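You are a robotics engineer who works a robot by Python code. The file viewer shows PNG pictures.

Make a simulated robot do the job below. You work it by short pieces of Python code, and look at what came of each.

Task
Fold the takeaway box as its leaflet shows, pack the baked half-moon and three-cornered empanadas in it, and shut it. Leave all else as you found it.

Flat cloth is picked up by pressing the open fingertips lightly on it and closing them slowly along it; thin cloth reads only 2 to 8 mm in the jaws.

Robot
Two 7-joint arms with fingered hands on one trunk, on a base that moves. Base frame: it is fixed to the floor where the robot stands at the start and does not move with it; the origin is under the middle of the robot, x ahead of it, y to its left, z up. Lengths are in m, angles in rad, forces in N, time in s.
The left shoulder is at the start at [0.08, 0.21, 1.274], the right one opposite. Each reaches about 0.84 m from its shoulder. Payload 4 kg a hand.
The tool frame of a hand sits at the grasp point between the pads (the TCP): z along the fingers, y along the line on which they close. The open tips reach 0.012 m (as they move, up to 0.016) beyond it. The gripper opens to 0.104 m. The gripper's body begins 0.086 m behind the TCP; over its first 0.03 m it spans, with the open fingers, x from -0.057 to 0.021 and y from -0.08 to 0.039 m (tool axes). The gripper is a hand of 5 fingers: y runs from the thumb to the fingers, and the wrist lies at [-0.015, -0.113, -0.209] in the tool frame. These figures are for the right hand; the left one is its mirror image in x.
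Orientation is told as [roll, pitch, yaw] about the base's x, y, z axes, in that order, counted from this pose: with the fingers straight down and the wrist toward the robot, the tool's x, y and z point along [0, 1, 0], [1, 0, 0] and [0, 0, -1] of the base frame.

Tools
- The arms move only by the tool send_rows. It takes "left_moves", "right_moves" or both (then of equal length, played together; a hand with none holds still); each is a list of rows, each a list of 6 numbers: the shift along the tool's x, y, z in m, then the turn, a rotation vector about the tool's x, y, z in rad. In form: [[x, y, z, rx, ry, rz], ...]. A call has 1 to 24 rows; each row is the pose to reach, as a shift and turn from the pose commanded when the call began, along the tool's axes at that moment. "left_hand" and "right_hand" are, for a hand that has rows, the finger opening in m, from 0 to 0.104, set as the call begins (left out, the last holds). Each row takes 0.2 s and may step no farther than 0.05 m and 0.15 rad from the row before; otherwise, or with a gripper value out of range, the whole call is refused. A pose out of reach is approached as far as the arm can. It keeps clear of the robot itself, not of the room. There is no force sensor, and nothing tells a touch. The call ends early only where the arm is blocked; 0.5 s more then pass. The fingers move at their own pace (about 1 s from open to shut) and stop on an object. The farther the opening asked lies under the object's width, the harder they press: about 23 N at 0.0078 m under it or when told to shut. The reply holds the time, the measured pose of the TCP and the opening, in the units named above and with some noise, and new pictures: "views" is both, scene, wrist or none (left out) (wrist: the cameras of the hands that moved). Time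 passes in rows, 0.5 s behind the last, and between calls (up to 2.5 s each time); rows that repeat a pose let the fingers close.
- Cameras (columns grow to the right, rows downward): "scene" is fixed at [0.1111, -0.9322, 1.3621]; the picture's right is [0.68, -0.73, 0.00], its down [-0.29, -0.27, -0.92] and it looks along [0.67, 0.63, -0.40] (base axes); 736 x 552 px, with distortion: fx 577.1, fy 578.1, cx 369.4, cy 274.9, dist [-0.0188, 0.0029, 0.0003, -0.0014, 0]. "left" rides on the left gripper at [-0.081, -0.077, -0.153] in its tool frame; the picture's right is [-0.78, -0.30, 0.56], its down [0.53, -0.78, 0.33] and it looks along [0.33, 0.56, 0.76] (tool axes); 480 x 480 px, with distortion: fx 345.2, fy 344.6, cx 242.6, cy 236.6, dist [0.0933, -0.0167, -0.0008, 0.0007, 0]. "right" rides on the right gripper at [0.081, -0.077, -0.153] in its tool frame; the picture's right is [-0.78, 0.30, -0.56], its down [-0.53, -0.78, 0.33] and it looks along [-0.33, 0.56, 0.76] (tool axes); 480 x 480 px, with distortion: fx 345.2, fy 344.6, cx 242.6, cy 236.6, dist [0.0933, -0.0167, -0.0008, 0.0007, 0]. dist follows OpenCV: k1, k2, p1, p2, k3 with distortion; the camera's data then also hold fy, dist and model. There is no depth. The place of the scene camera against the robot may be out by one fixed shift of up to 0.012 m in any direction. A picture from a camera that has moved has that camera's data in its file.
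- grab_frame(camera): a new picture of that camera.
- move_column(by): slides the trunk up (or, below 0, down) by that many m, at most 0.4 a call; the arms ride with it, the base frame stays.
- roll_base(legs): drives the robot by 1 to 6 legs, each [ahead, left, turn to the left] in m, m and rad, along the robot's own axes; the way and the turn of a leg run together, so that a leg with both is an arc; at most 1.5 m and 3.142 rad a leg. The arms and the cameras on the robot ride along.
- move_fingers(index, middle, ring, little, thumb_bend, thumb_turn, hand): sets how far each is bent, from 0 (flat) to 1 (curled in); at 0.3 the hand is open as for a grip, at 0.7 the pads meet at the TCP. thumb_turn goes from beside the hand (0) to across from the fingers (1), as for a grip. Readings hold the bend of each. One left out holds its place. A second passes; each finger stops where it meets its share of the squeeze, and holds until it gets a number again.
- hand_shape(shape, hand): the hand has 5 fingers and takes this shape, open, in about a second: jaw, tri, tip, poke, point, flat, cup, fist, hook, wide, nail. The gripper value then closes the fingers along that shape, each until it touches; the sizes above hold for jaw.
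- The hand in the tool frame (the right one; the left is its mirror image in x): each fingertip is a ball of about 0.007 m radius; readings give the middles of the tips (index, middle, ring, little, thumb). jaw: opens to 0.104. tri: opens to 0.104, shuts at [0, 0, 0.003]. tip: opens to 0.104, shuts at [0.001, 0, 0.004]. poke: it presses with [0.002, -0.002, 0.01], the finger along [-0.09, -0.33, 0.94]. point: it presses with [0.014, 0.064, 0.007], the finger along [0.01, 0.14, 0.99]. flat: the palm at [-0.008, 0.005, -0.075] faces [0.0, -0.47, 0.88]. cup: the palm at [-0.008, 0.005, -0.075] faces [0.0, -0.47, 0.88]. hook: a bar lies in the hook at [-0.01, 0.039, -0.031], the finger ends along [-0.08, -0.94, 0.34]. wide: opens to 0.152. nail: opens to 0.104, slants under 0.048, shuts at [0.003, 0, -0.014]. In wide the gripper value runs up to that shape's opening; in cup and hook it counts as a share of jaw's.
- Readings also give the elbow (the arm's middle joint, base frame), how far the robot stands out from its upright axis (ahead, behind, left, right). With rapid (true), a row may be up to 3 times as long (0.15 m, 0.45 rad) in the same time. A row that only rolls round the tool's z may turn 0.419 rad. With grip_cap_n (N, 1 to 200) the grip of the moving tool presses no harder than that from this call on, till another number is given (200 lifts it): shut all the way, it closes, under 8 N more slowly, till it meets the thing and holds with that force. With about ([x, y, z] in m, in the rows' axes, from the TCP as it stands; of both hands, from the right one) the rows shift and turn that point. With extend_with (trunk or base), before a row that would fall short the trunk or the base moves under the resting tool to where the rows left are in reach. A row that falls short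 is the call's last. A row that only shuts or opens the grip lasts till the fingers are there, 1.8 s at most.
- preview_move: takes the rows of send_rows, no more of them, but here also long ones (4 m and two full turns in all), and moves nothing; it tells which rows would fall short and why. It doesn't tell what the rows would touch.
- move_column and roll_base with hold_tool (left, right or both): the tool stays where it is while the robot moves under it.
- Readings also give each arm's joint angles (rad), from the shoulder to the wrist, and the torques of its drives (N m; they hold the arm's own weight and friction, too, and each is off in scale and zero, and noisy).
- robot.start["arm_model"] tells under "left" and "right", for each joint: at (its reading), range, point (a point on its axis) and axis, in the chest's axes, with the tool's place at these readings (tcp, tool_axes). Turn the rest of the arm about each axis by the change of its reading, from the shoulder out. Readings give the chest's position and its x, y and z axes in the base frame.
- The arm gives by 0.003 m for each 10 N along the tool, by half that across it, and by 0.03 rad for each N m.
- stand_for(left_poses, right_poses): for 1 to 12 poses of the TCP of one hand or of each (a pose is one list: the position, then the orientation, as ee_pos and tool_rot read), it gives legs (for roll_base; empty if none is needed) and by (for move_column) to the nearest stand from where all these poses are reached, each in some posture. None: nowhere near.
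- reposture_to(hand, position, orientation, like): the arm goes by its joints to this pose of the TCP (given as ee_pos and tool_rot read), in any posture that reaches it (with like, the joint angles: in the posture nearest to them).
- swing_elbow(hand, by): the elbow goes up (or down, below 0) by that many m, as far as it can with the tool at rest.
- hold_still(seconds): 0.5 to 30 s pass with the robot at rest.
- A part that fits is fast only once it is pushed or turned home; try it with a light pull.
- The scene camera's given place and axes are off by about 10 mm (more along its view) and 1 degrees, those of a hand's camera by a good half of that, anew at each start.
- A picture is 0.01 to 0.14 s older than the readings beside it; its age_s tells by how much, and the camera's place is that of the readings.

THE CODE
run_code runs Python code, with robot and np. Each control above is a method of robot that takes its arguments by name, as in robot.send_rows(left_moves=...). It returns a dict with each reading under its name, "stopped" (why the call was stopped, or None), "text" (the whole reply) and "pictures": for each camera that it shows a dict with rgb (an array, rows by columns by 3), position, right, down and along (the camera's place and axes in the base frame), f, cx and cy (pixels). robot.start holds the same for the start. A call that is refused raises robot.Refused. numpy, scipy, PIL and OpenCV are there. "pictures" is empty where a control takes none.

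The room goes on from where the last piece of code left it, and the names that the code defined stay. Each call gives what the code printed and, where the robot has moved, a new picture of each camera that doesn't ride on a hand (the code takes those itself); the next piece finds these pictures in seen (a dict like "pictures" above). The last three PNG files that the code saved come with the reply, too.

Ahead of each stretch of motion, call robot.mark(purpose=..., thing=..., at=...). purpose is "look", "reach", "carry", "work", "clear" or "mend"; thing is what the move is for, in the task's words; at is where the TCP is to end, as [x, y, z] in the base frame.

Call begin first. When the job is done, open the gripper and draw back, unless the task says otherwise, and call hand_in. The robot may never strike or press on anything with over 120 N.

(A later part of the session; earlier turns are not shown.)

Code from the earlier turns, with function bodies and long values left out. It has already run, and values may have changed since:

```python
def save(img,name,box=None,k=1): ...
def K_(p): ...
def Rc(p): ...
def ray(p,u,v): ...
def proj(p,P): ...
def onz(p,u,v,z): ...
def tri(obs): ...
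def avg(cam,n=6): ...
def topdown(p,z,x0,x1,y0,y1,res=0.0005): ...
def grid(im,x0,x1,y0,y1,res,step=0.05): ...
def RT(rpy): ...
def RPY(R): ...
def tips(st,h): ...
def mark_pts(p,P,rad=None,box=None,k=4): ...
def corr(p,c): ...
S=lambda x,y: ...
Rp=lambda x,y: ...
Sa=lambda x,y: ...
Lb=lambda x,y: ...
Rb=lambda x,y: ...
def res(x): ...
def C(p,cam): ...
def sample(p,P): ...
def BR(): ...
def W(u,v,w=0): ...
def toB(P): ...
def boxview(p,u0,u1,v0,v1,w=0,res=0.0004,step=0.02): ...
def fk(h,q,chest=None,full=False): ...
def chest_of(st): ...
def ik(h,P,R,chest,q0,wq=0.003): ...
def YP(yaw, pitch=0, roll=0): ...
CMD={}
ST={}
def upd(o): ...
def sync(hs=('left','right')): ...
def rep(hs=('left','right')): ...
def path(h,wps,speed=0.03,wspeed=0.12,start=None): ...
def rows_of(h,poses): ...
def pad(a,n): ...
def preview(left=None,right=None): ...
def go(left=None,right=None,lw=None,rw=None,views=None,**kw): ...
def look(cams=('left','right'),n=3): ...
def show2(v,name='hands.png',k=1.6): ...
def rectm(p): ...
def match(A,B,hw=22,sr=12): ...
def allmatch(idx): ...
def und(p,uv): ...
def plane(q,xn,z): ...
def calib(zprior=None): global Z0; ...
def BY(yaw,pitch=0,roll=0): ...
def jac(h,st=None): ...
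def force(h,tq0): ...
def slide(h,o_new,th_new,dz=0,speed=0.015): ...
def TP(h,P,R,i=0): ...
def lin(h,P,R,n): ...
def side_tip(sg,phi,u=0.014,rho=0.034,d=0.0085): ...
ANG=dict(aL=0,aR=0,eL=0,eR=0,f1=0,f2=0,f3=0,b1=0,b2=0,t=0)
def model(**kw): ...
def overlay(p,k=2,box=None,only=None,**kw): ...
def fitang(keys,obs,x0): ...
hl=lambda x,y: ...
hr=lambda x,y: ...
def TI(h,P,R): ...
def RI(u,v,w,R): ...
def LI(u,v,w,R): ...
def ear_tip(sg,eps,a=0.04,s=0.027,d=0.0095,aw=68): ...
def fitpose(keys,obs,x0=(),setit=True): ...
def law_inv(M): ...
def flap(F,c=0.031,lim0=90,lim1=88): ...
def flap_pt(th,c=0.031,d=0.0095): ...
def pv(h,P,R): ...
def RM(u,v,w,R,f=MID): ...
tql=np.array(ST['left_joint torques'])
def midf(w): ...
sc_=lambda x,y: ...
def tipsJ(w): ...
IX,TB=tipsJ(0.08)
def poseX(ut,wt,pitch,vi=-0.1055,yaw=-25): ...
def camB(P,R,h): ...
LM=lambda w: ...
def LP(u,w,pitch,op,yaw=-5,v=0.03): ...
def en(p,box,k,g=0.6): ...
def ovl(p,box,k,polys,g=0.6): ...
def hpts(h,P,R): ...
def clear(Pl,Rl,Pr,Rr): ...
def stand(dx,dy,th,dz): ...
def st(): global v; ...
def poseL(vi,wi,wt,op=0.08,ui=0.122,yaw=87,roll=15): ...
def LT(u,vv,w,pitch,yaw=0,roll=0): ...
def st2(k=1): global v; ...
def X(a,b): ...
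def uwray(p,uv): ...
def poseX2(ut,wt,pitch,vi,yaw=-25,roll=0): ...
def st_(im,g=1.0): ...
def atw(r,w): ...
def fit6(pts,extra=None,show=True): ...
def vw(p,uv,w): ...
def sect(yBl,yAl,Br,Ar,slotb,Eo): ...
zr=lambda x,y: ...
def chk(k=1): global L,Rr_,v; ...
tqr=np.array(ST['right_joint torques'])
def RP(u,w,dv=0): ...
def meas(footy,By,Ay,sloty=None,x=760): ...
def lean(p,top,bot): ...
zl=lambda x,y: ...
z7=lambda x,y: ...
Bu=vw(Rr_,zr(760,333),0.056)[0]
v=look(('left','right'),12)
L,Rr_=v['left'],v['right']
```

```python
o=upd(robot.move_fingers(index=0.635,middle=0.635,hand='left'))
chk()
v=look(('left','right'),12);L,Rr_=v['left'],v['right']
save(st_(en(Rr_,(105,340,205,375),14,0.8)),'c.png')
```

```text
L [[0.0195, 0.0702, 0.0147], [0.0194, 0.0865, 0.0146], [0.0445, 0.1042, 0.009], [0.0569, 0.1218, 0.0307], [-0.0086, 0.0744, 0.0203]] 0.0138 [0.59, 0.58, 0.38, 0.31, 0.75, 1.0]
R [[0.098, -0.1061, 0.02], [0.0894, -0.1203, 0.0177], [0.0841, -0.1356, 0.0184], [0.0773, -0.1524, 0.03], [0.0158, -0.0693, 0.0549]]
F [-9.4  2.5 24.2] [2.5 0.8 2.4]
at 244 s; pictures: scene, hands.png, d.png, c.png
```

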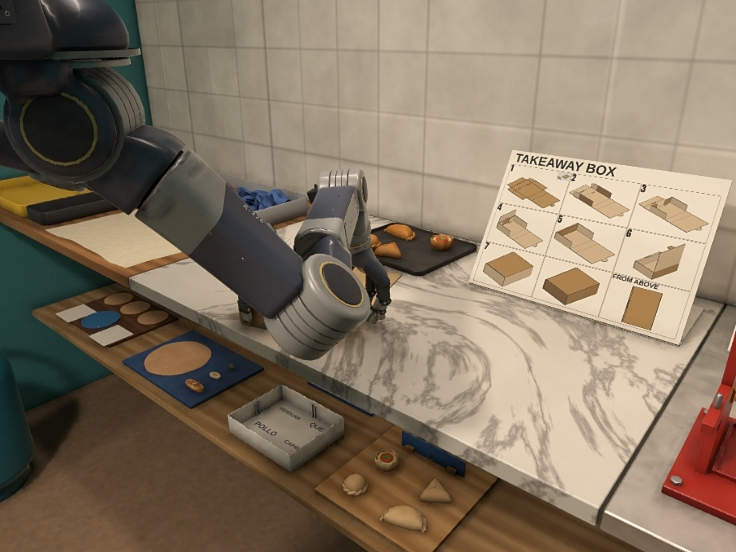

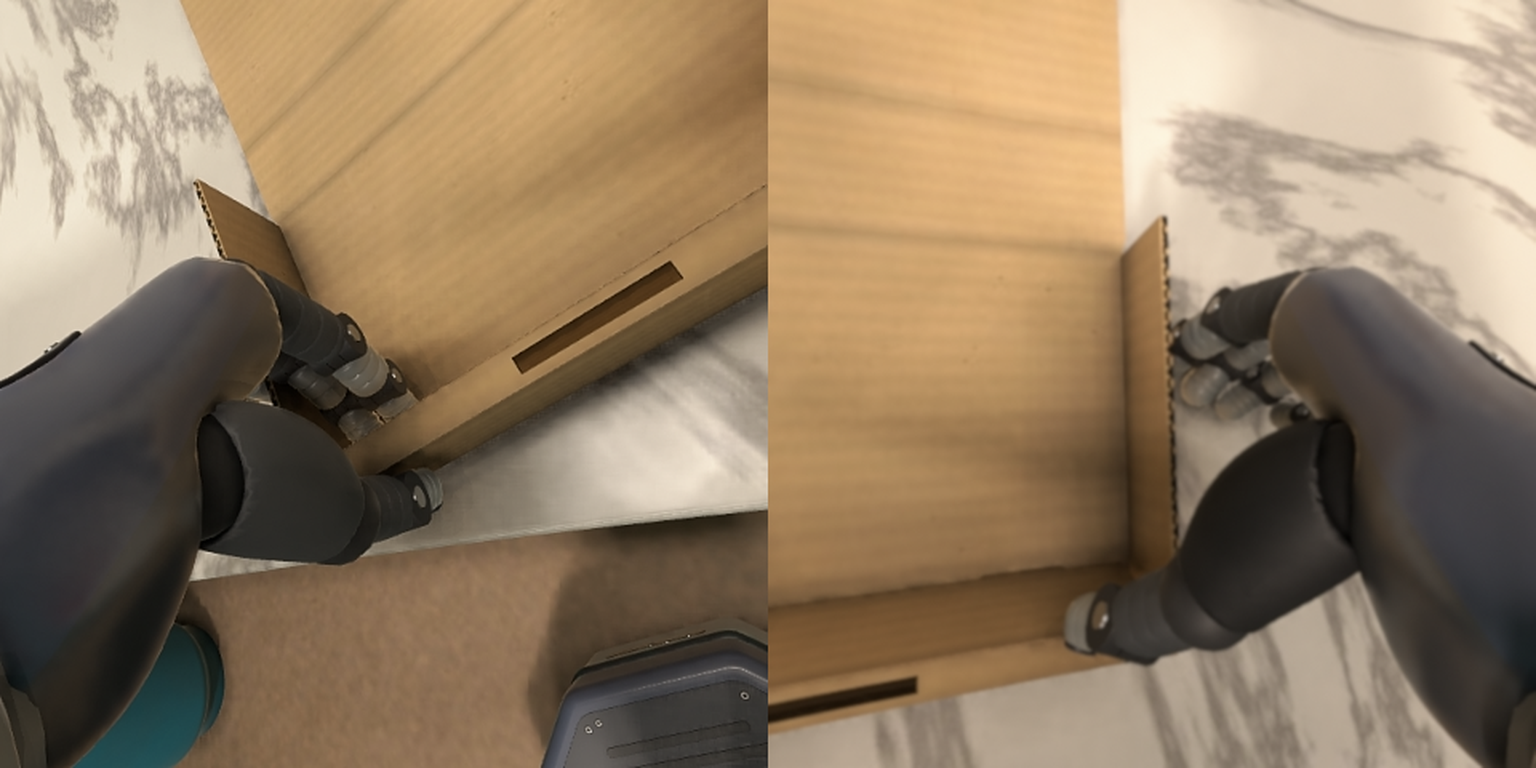

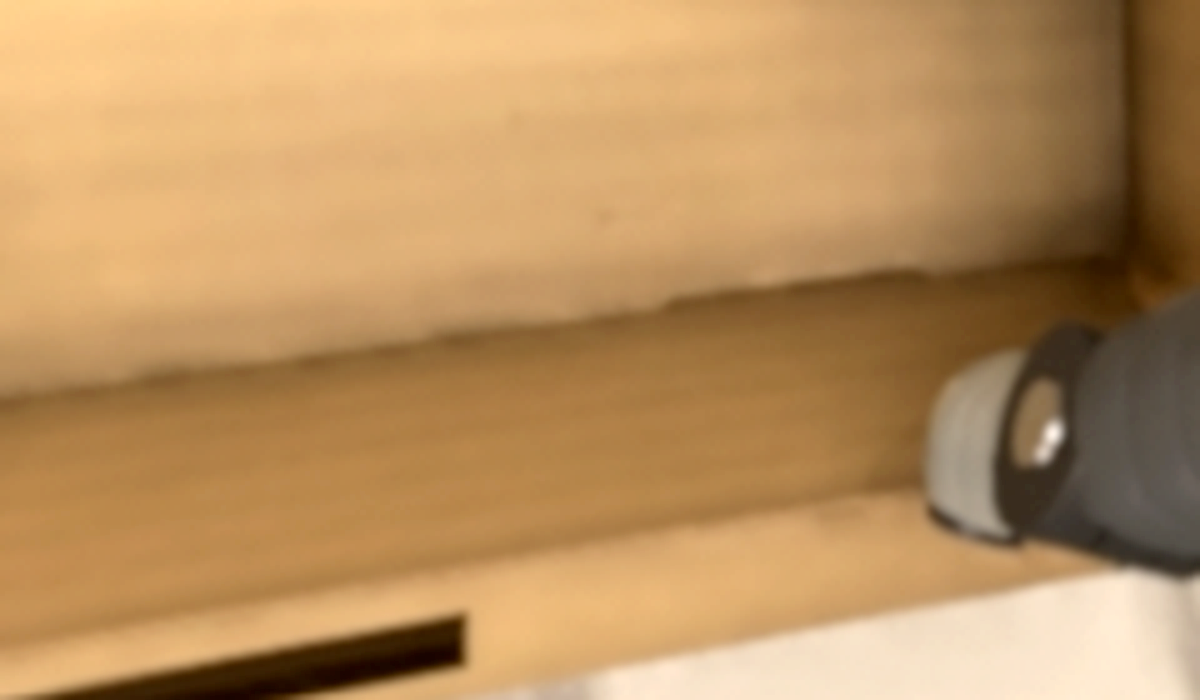

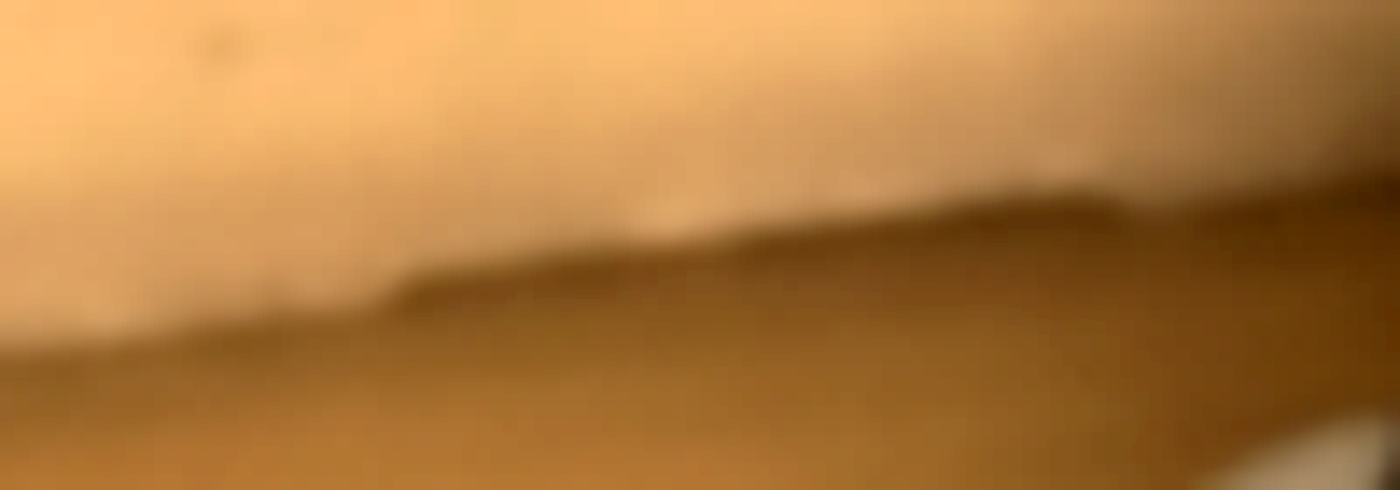

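```python
robot.mark(purpose='work',thing='top strip of the takeaway box',at=[float(x) for x in RP(0.017,0.048)[0]])
o=go(right=path('right',[RP(0.017,0.048,-0.002)+(0.001,)]))
chk()
v=look(('left','right'),12);L,Rr_=v['left'],v['right']
save(st_(en(Rr_,(105,340,205,375),14,0.8)),'c.png')
```

```text
L [[0.018, 0.0706, 0.0134], [0.0189, 0.0873, 0.0136], [0.0438, 0.104, 0.0082], [0.0562, 0.1216, 0.0299], [-0.0067, 0.0736, 0.0209]] 0.0116 [0.6, 0.59, 0.38, 0.31, 0.75, 1.0]
R [[0.0954, -0.1077, 0.023], [0.0868, -0.1218, 0.0207], [0.0815, -0.1372, 0.0214], [0.0745, -0.1539, 0.033], [0.0171, -0.0702, 0.056]]
F [-7.5  4.2 19.3] [0.9 1.1 2.4]
at 246 s; pictures: scene, hands.png, d.png, c.png
```

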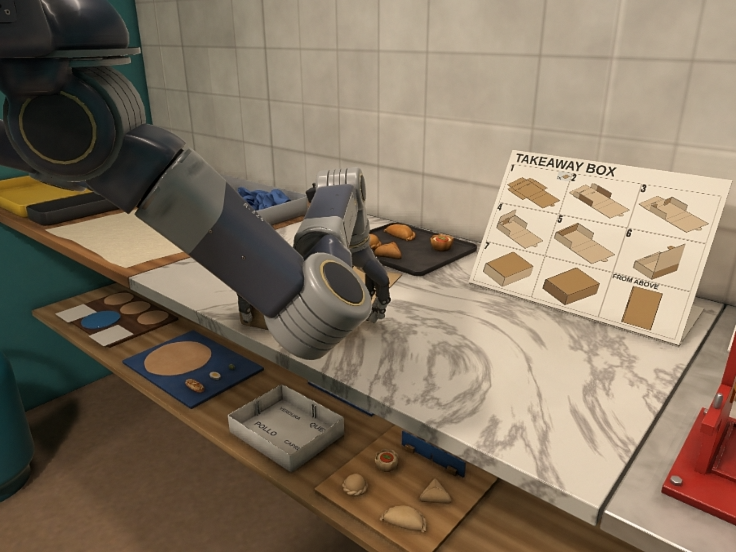

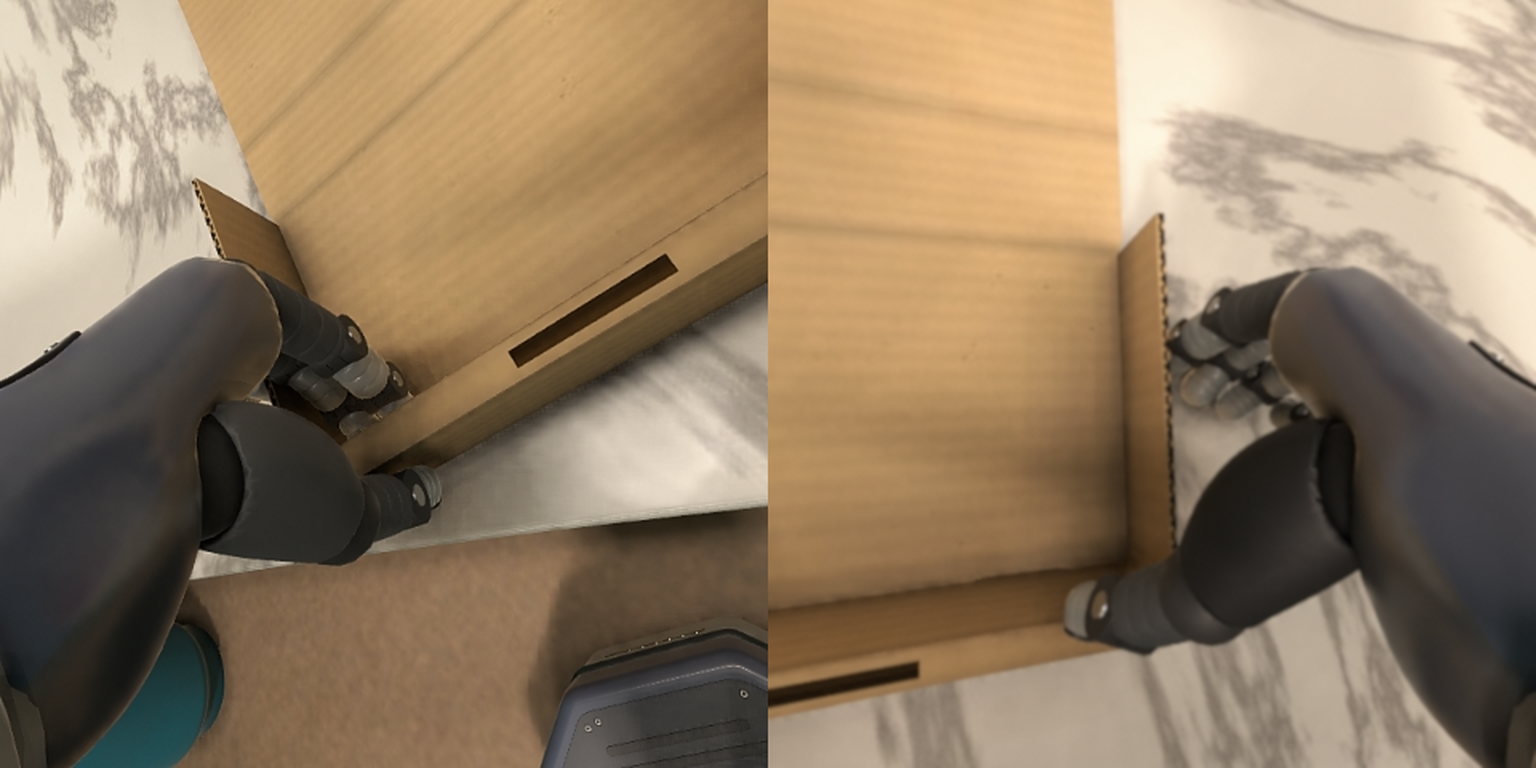

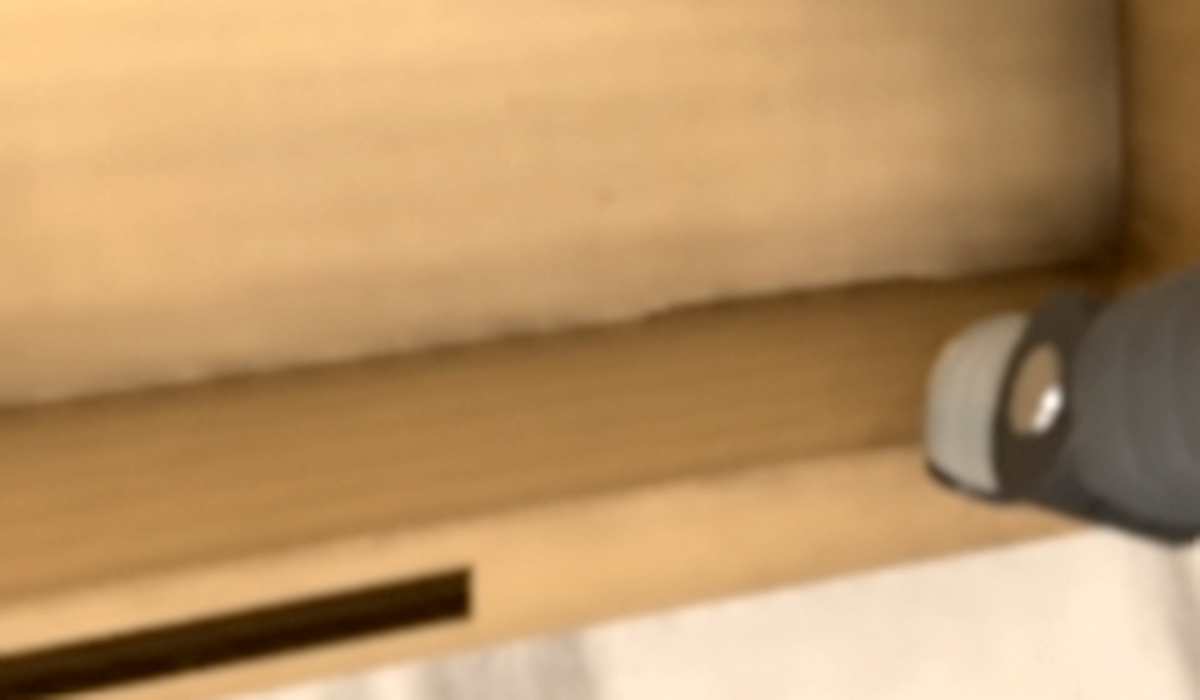

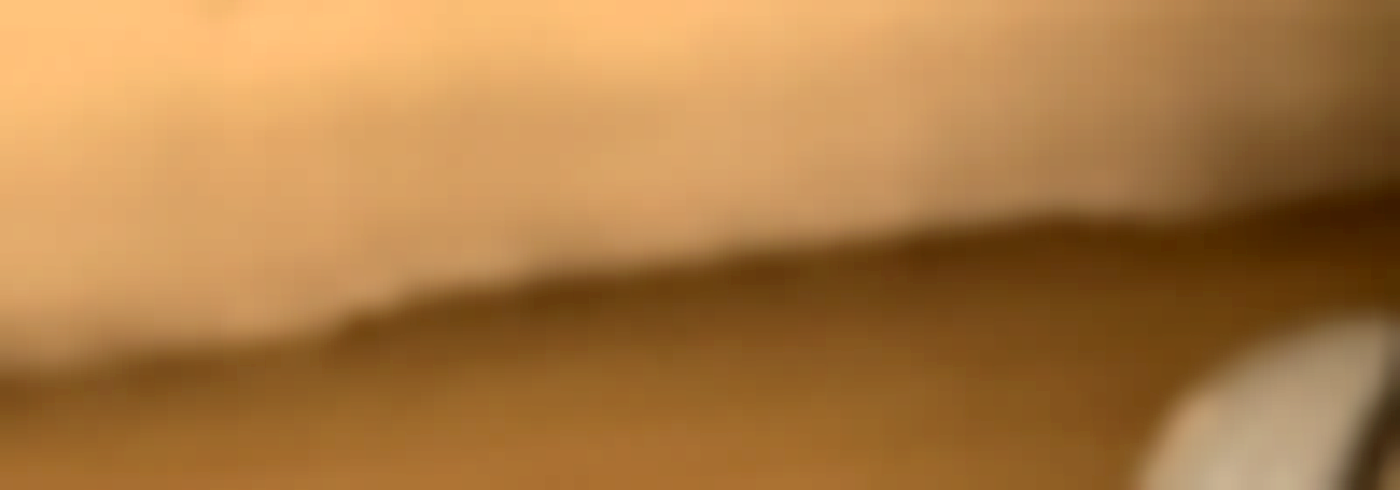

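```python
robot.mark(purpose='work',thing='inner wall of the takeaway box',at=[float(x) for x in CMD['left'][0]])
o=upd(robot.move_fingers(index=0.645,middle=0.645,hand='left'))
chk()
v=look(('left','right'),12);L,Rr_=v['left'],v['right']
save(st_(en(Rr_,(105,340,205,375),14,0.8)),'c.png')
```

```text
L [[0.0143, 0.07, 0.0161], [0.0145, 0.0869, 0.014], [0.0429, 0.1024, 0.0087], [0.0553, 0.12, 0.0304], [-0.0077, 0.0721, 0.0214]] 0.0096 [0.62, 0.61, 0.37, 0.31, 0.75, 1.0]
R [[0.0981, -0.1081, 0.0219], [0.0895, -0.1222, 0.0196], [0.0841, -0.1375, 0.0204], [0.0771, -0.1541, 0.0321], [0.0173, -0.0705, 0.0554]]
F [-5.3  4.7 16.7] [ 0.5 -1.   0.7]
at 248 s; pictures: scene, hands.png, d.png, c.png
```

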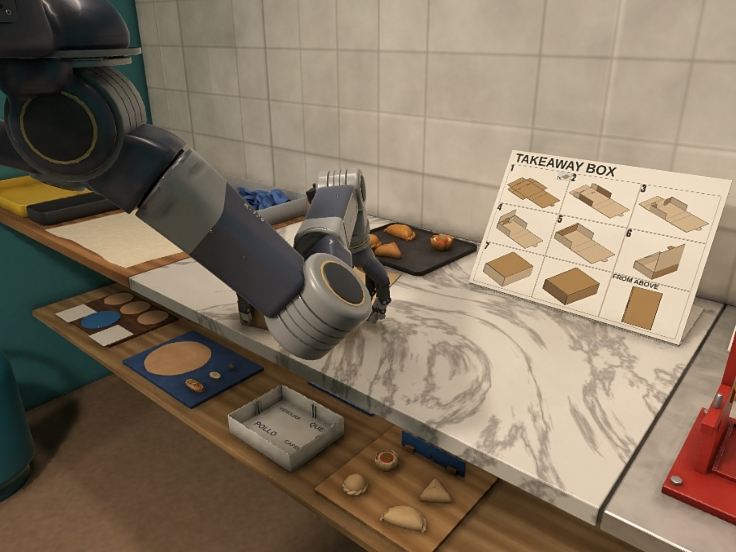

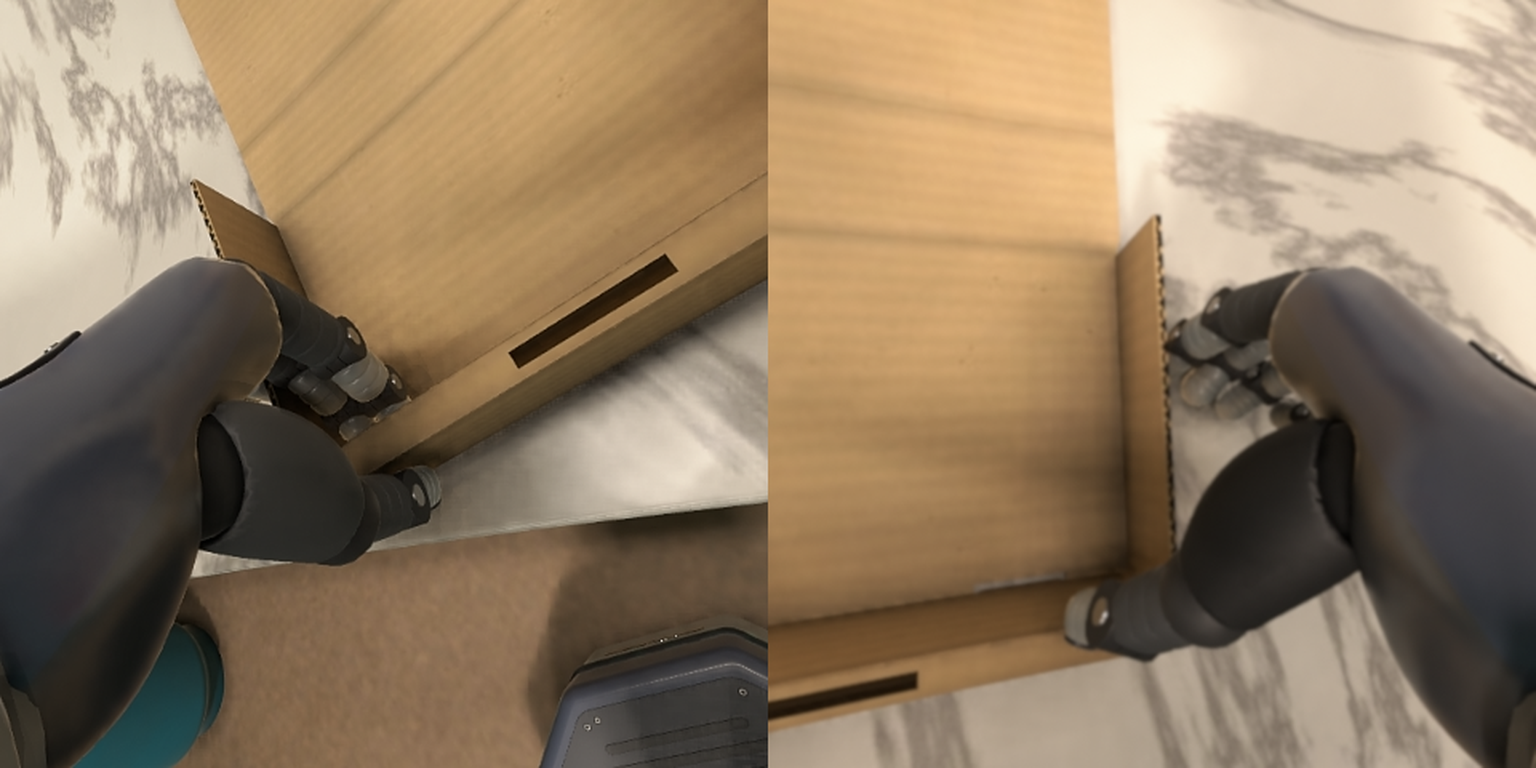

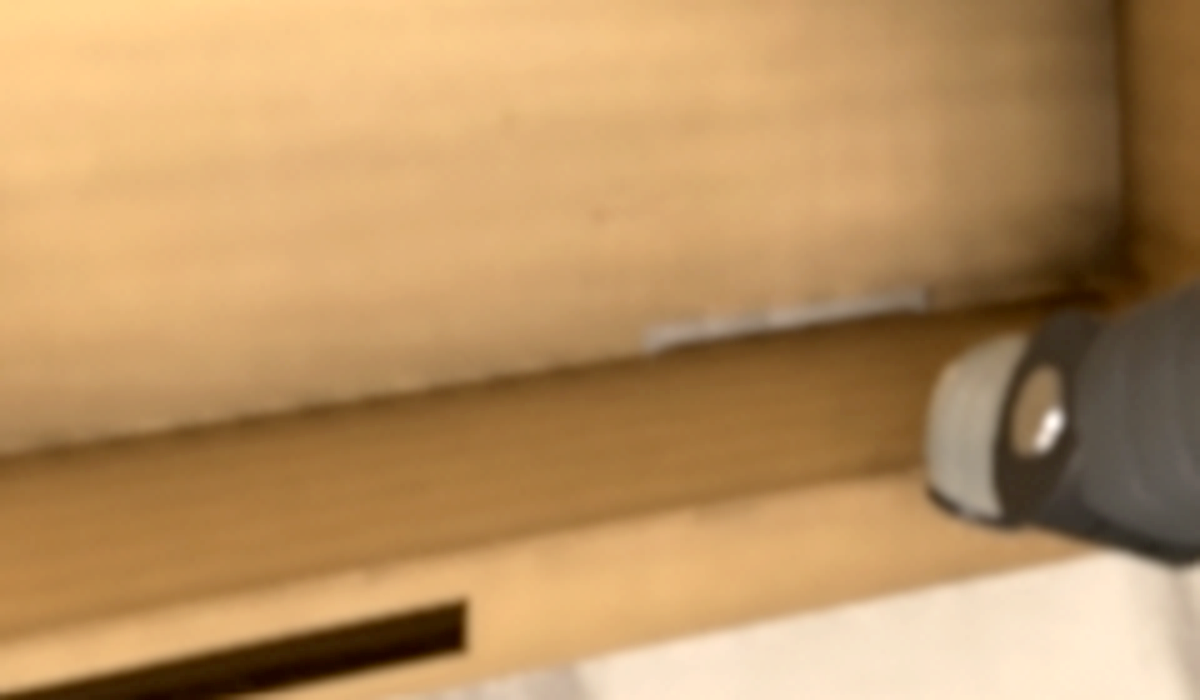

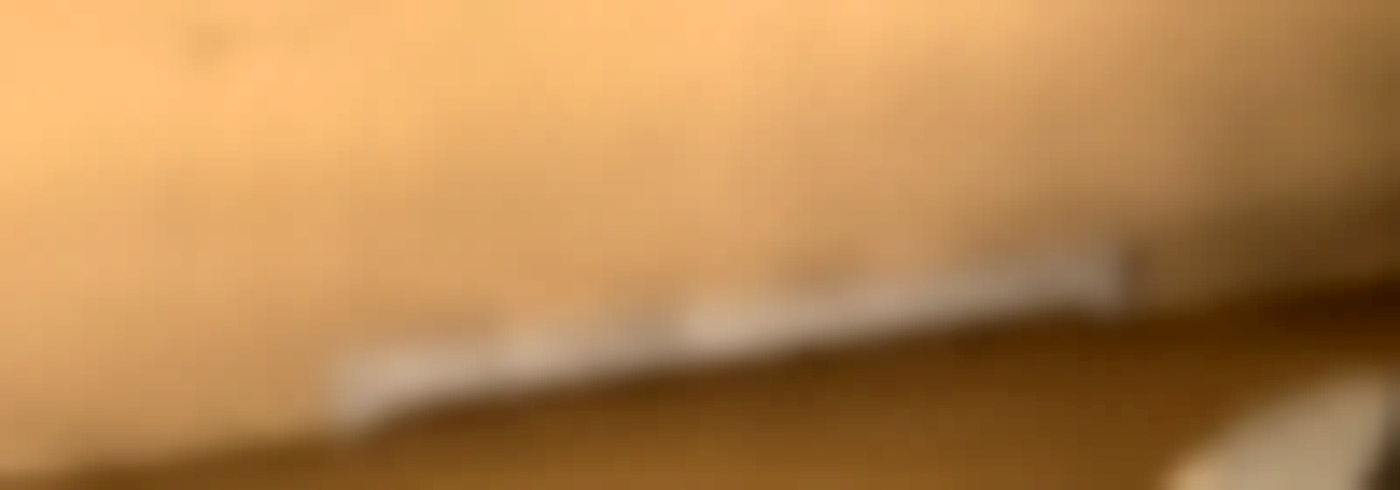

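```python
robot.mark(purpose='work',thing='top strip of the takeaway box',at=[float(x) for x in RP(0.015,0.036)[0]])
o=go(right=path('right',[RP(0.015,0.036,-0.003)+(0.003,)]))
chk();rep(['right'])
v=look(('left','right'),12);L,Rr_=v['left'],v['right']
save(st_(en(Rr_,(105,340,205,375),14,0.8)),'c.png')
```

```text
L [[0.0138, 0.0701, 0.0164], [0.0141, 0.087, 0.0144], [0.0425, 0.1021, 0.0088], [0.0548, 0.1201, 0.0311], [-0.0082, 0.0722, 0.0215]] 0.0097 [0.62, 0.61, 0.37, 0.31, 0.75, 1.0]
R [[0.0973, -0.1095, 0.0176], [0.0887, -0.1236, 0.0152], [0.0833, -0.1389, 0.0158], [0.0764, -0.1557, 0.0273], [0.0136, -0.0701, 0.055]]
F [ 0.2  4.3 30.3] [-0.8 -1.6  0.4]
right pos [ 0.7676 -0.25    0.8897] box [ 0.0574 -0.0946  0.0378] err mm [ 2.8  2.3 15.5] rot err [0.018 0.031 0.003] w 0.082 
   bend [0.39, 0.39, 0.39, 0.4, 0.38, 0.98] q [0.995, 0.845, -1.332, 1.48, 0.712, -1.414, 0.888] tq [-1.25, 2.28, -3.54, -2.96, -0.82, -1.65, -0.75]
at 249 s; pictures: scene, hands.png, d.png, c.png
```

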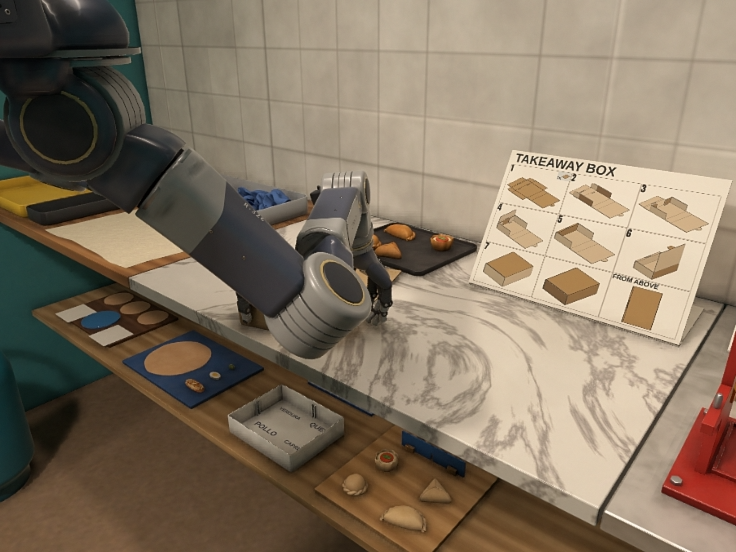

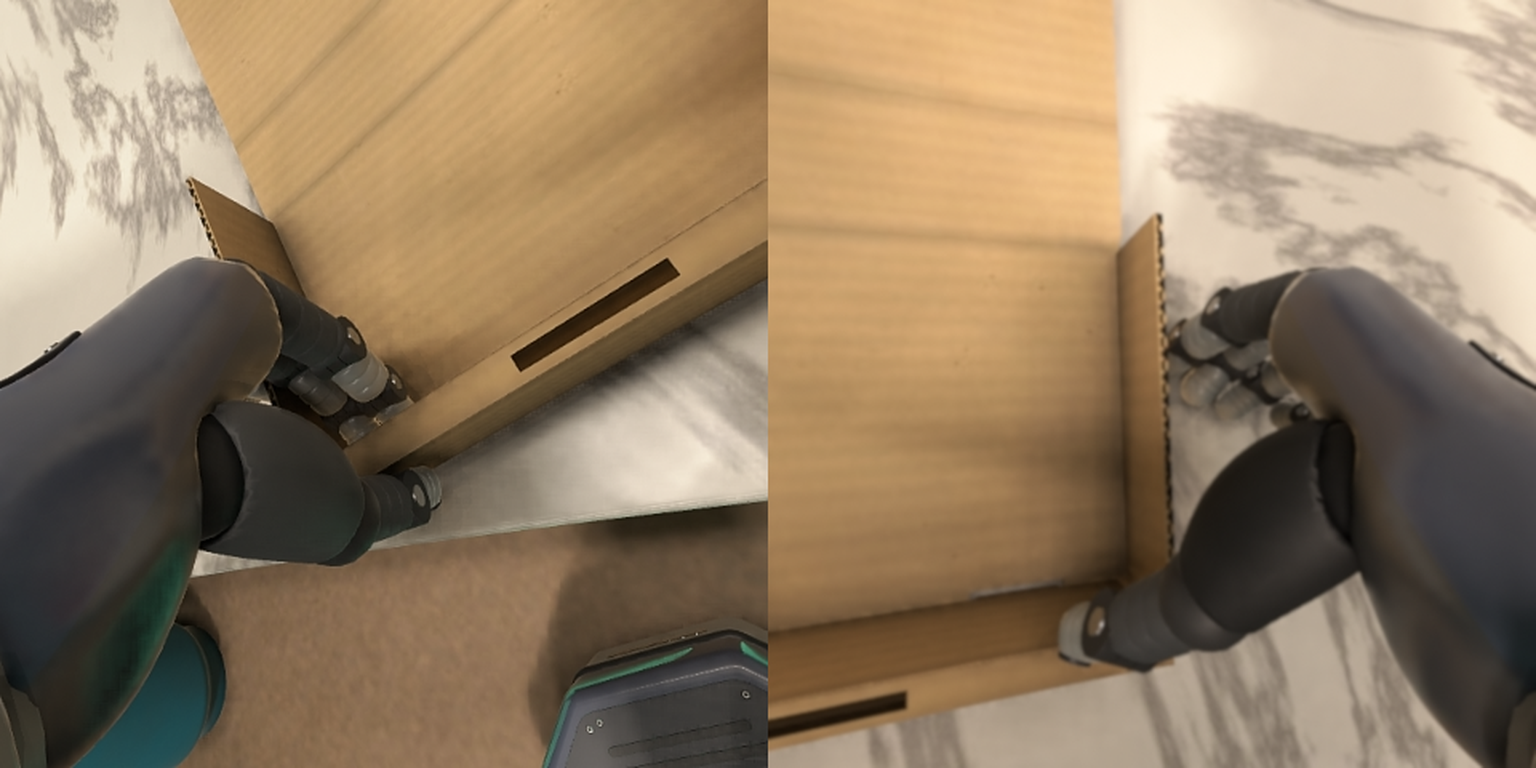

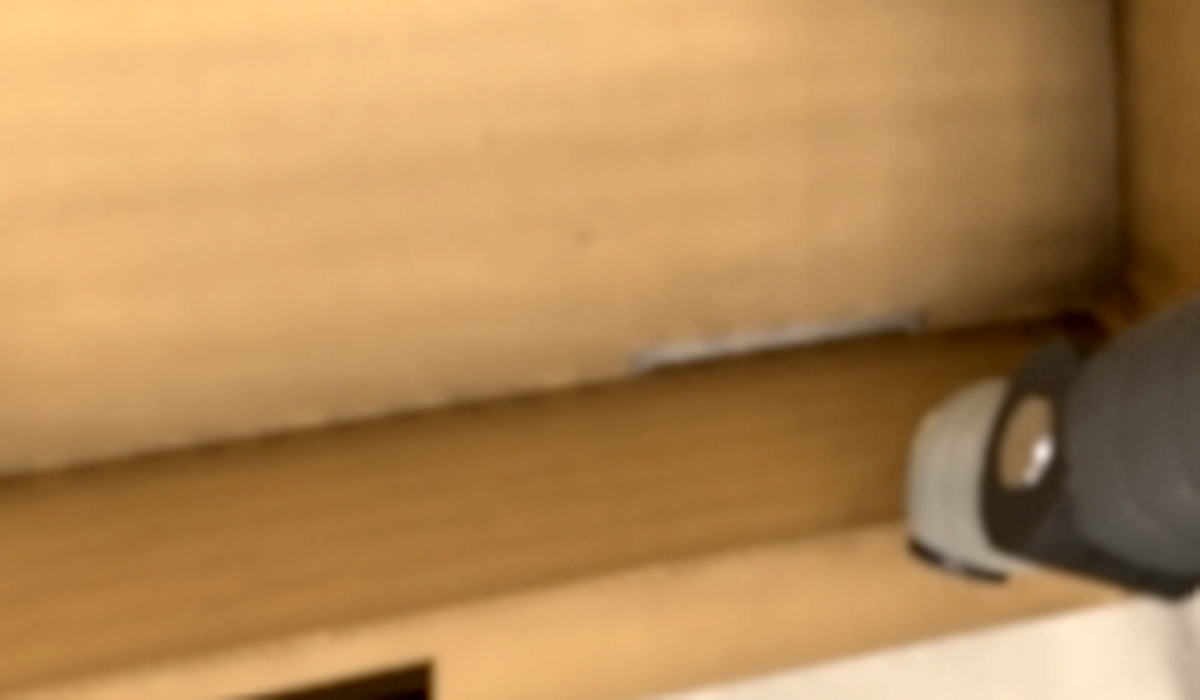

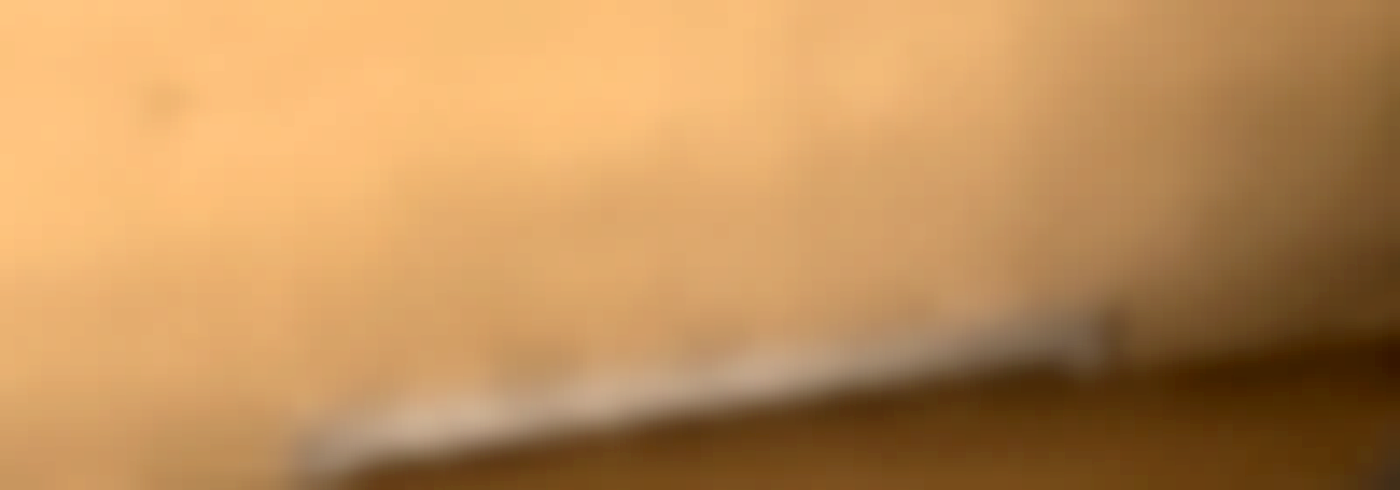

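```python
save(st_(en(L,(280,110,480,280),6,0.7)),'d.png')
save(st_(en(Rr_,(0,355,200,475),7,0.7)),'e.png')
```

```text
at 249 s; pictures: d.png, e.png
```

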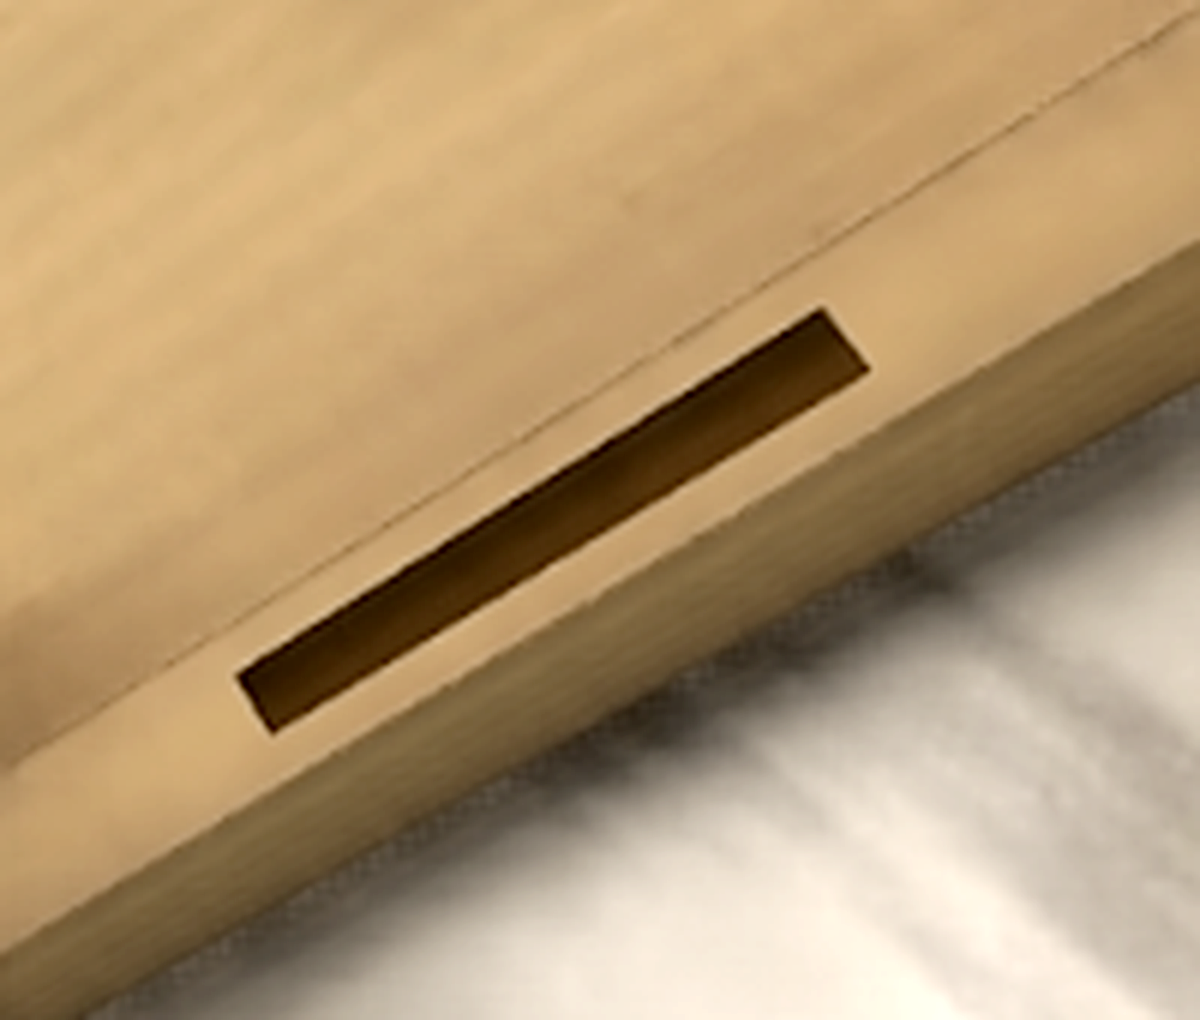

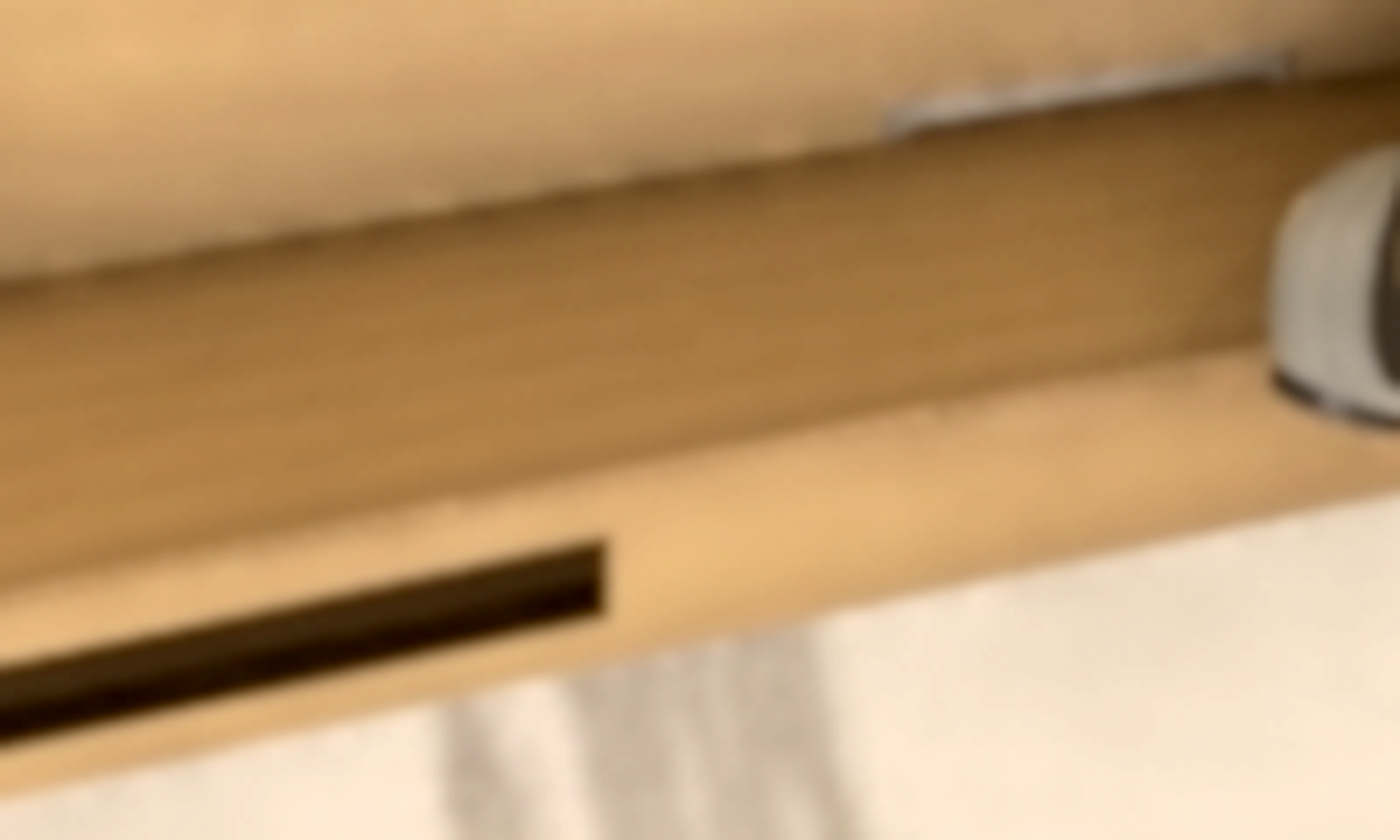

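```python
fitpose(['aL','aR'],[(L,'wallL',2,hl(190,178)),(L,'base',3,hl(273,222)),(Rr_,'base',2,hr(1117,256)),(Rr_,'wallR',2,hr(1159,214))],[ANG['aL'],ANG['aR']])
z7=lambda x,y:(x/7-.5,355+y/7-.5)
for nm,a,b in(('slot back corner',(823,307),(609,538)),('slot front corner',(871,369),(606,614)),('B',(790,268),(610,467)),('A',(895,418),(606,663))):
    print(nm,X(uwray(L,zl(*a)),uwray(Rr_,z7(*b))).round(4))
print('front foot',atw(uwray(L,zl(900,555)),0.0).round(4))
for nm,b in (('slot back',(1090,78)),('tab',(1090,102)),('wall edge',(800,157))): print(nm,atw(uwray(Rr_,z7(*b)),0.0).round(4),atw(uwray(Rr_,z7(*b)),0.004).round(4))
print('L',toB(tips(ST,'left')).round(4).tolist());print('R',toB(tips(ST,'right')).round(4).tolist())
print('cmd thumb',toB(CMD['right'][0]+CMD['right'][1]@TB))
```

```text
o [ 0.6829 -0.1751  0.8519] th 18.61 {'aL': np.float64(87.0), 'aR': np.float64(86.9)} [-0.4 -0.4  0.9  0.3 -0.2 -1.  -0.1  0.8]
slot back corner [0.0026 0.0508]
slot front corner [-0.0021  0.0496]
B [0.0063 0.05  ]
A [-0.0053  0.0486]
front foot [-0.0007  0.    ]
slot back [0.0123 0.    ] [0.0134 0.004 ]
tab [0.0103 0.    ] [0.0114 0.004 ]
wall edge [0.009 0.   ] [0.0101 0.004 ]
L [[0.0137, 0.0669, 0.0164], [0.0141, 0.0839, 0.0144], [0.0426, 0.0987, 0.0088], [0.055, 0.1167, 0.0311], [-0.0083, 0.0692, 0.0215]]
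R [[0.0962, -0.1132, 0.0176], [0.0874, -0.1272, 0.0152], [0.0819, -0.1424, 0.0158], [0.0749, -0.1592, 0.0273], [0.0126, -0.0733, 0.055]]
cmd thumb [ 0.0141 -0.0768  0.036 ]
at 249 s; pictures: none, as the robot has not moved
```

```python
T0=toB(CMD['right'][0]+CMD['right'][1]@TB)
o=upd(robot.move_fingers(index=0.585,middle=0.585,hand='left'))
v=look(('right',),6);save(st_(en(v['right'],(0,330,240,470),5,0.7)),'e.png');print(force('right',tqr),toB(tips(ST,'right'))[4],ST['left_bend'])
robot.mark(purpose='work',thing='top strip of the takeaway box',at=[float(x) for x in RP(0.017,0.030)[0]])
o=go(right=path('right',[RP(0.017,0.030,0)+(0.002,)]))
def chk(k=1):
    global v,L,Rr_
    v=look(('left','right'),10);L,Rr_=v['left'],v['right'];show2(v)
    print('L',toB(tips(ST,'left')).round(4).tolist(),ST['left_width'],ST['left_bend']);print('R',toB(tips(ST,'right')).round(4).tolist())
    print('F',force('right',tqr).round(1),force('left',tql).round(1))
    save(st_(en(Rr_,(0,330,240,470),5,0.7)),'d.png')
chk();rep(['right'])
```

```text
[-4.5099  4.6547 31.884 ] [ 0.0126 -0.0717  0.0538] [0.59, 0.58, 0.37, 0.31, 0.74, 1.0]
L [[0.0187, 0.0674, 0.0146], [0.0171, 0.0853, 0.0134], [0.043, 0.1001, 0.0088], [0.0548, 0.118, 0.03], [-0.0088, 0.0728, 0.0214]] 0.013 [0.59, 0.59, 0.37, 0.31, 0.74, 1.0]
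R [[0.0977, -0.1119, 0.0139], [0.0889, -0.1259, 0.0116], [0.0834, -0.1412, 0.0122], [0.0766, -0.1581, 0.0236], [0.0134, -0.0726, 0.0539]]
F [-7.5  3.3 38.8] [ 0.3 -2.3  1.4]
right pos [ 0.7689 -0.2485  0.8867] box [ 0.058  -0.097   0.0348] err mm [ 1.3  2.8 18.5] rot err [0.02  0.046 0.005] w 0.0824 
   bend [0.39, 0.39, 0.39, 0.4, 0.38, 0.99] q [0.977, 0.85, -1.323, 1.454, 0.726, -1.414, 0.878] tq [-1.08, 1.67, -4.26, -4.54, -1.99, -0.42, -0.71]
at 252 s; pictures: scene, e.png, hands.png, d.png
```

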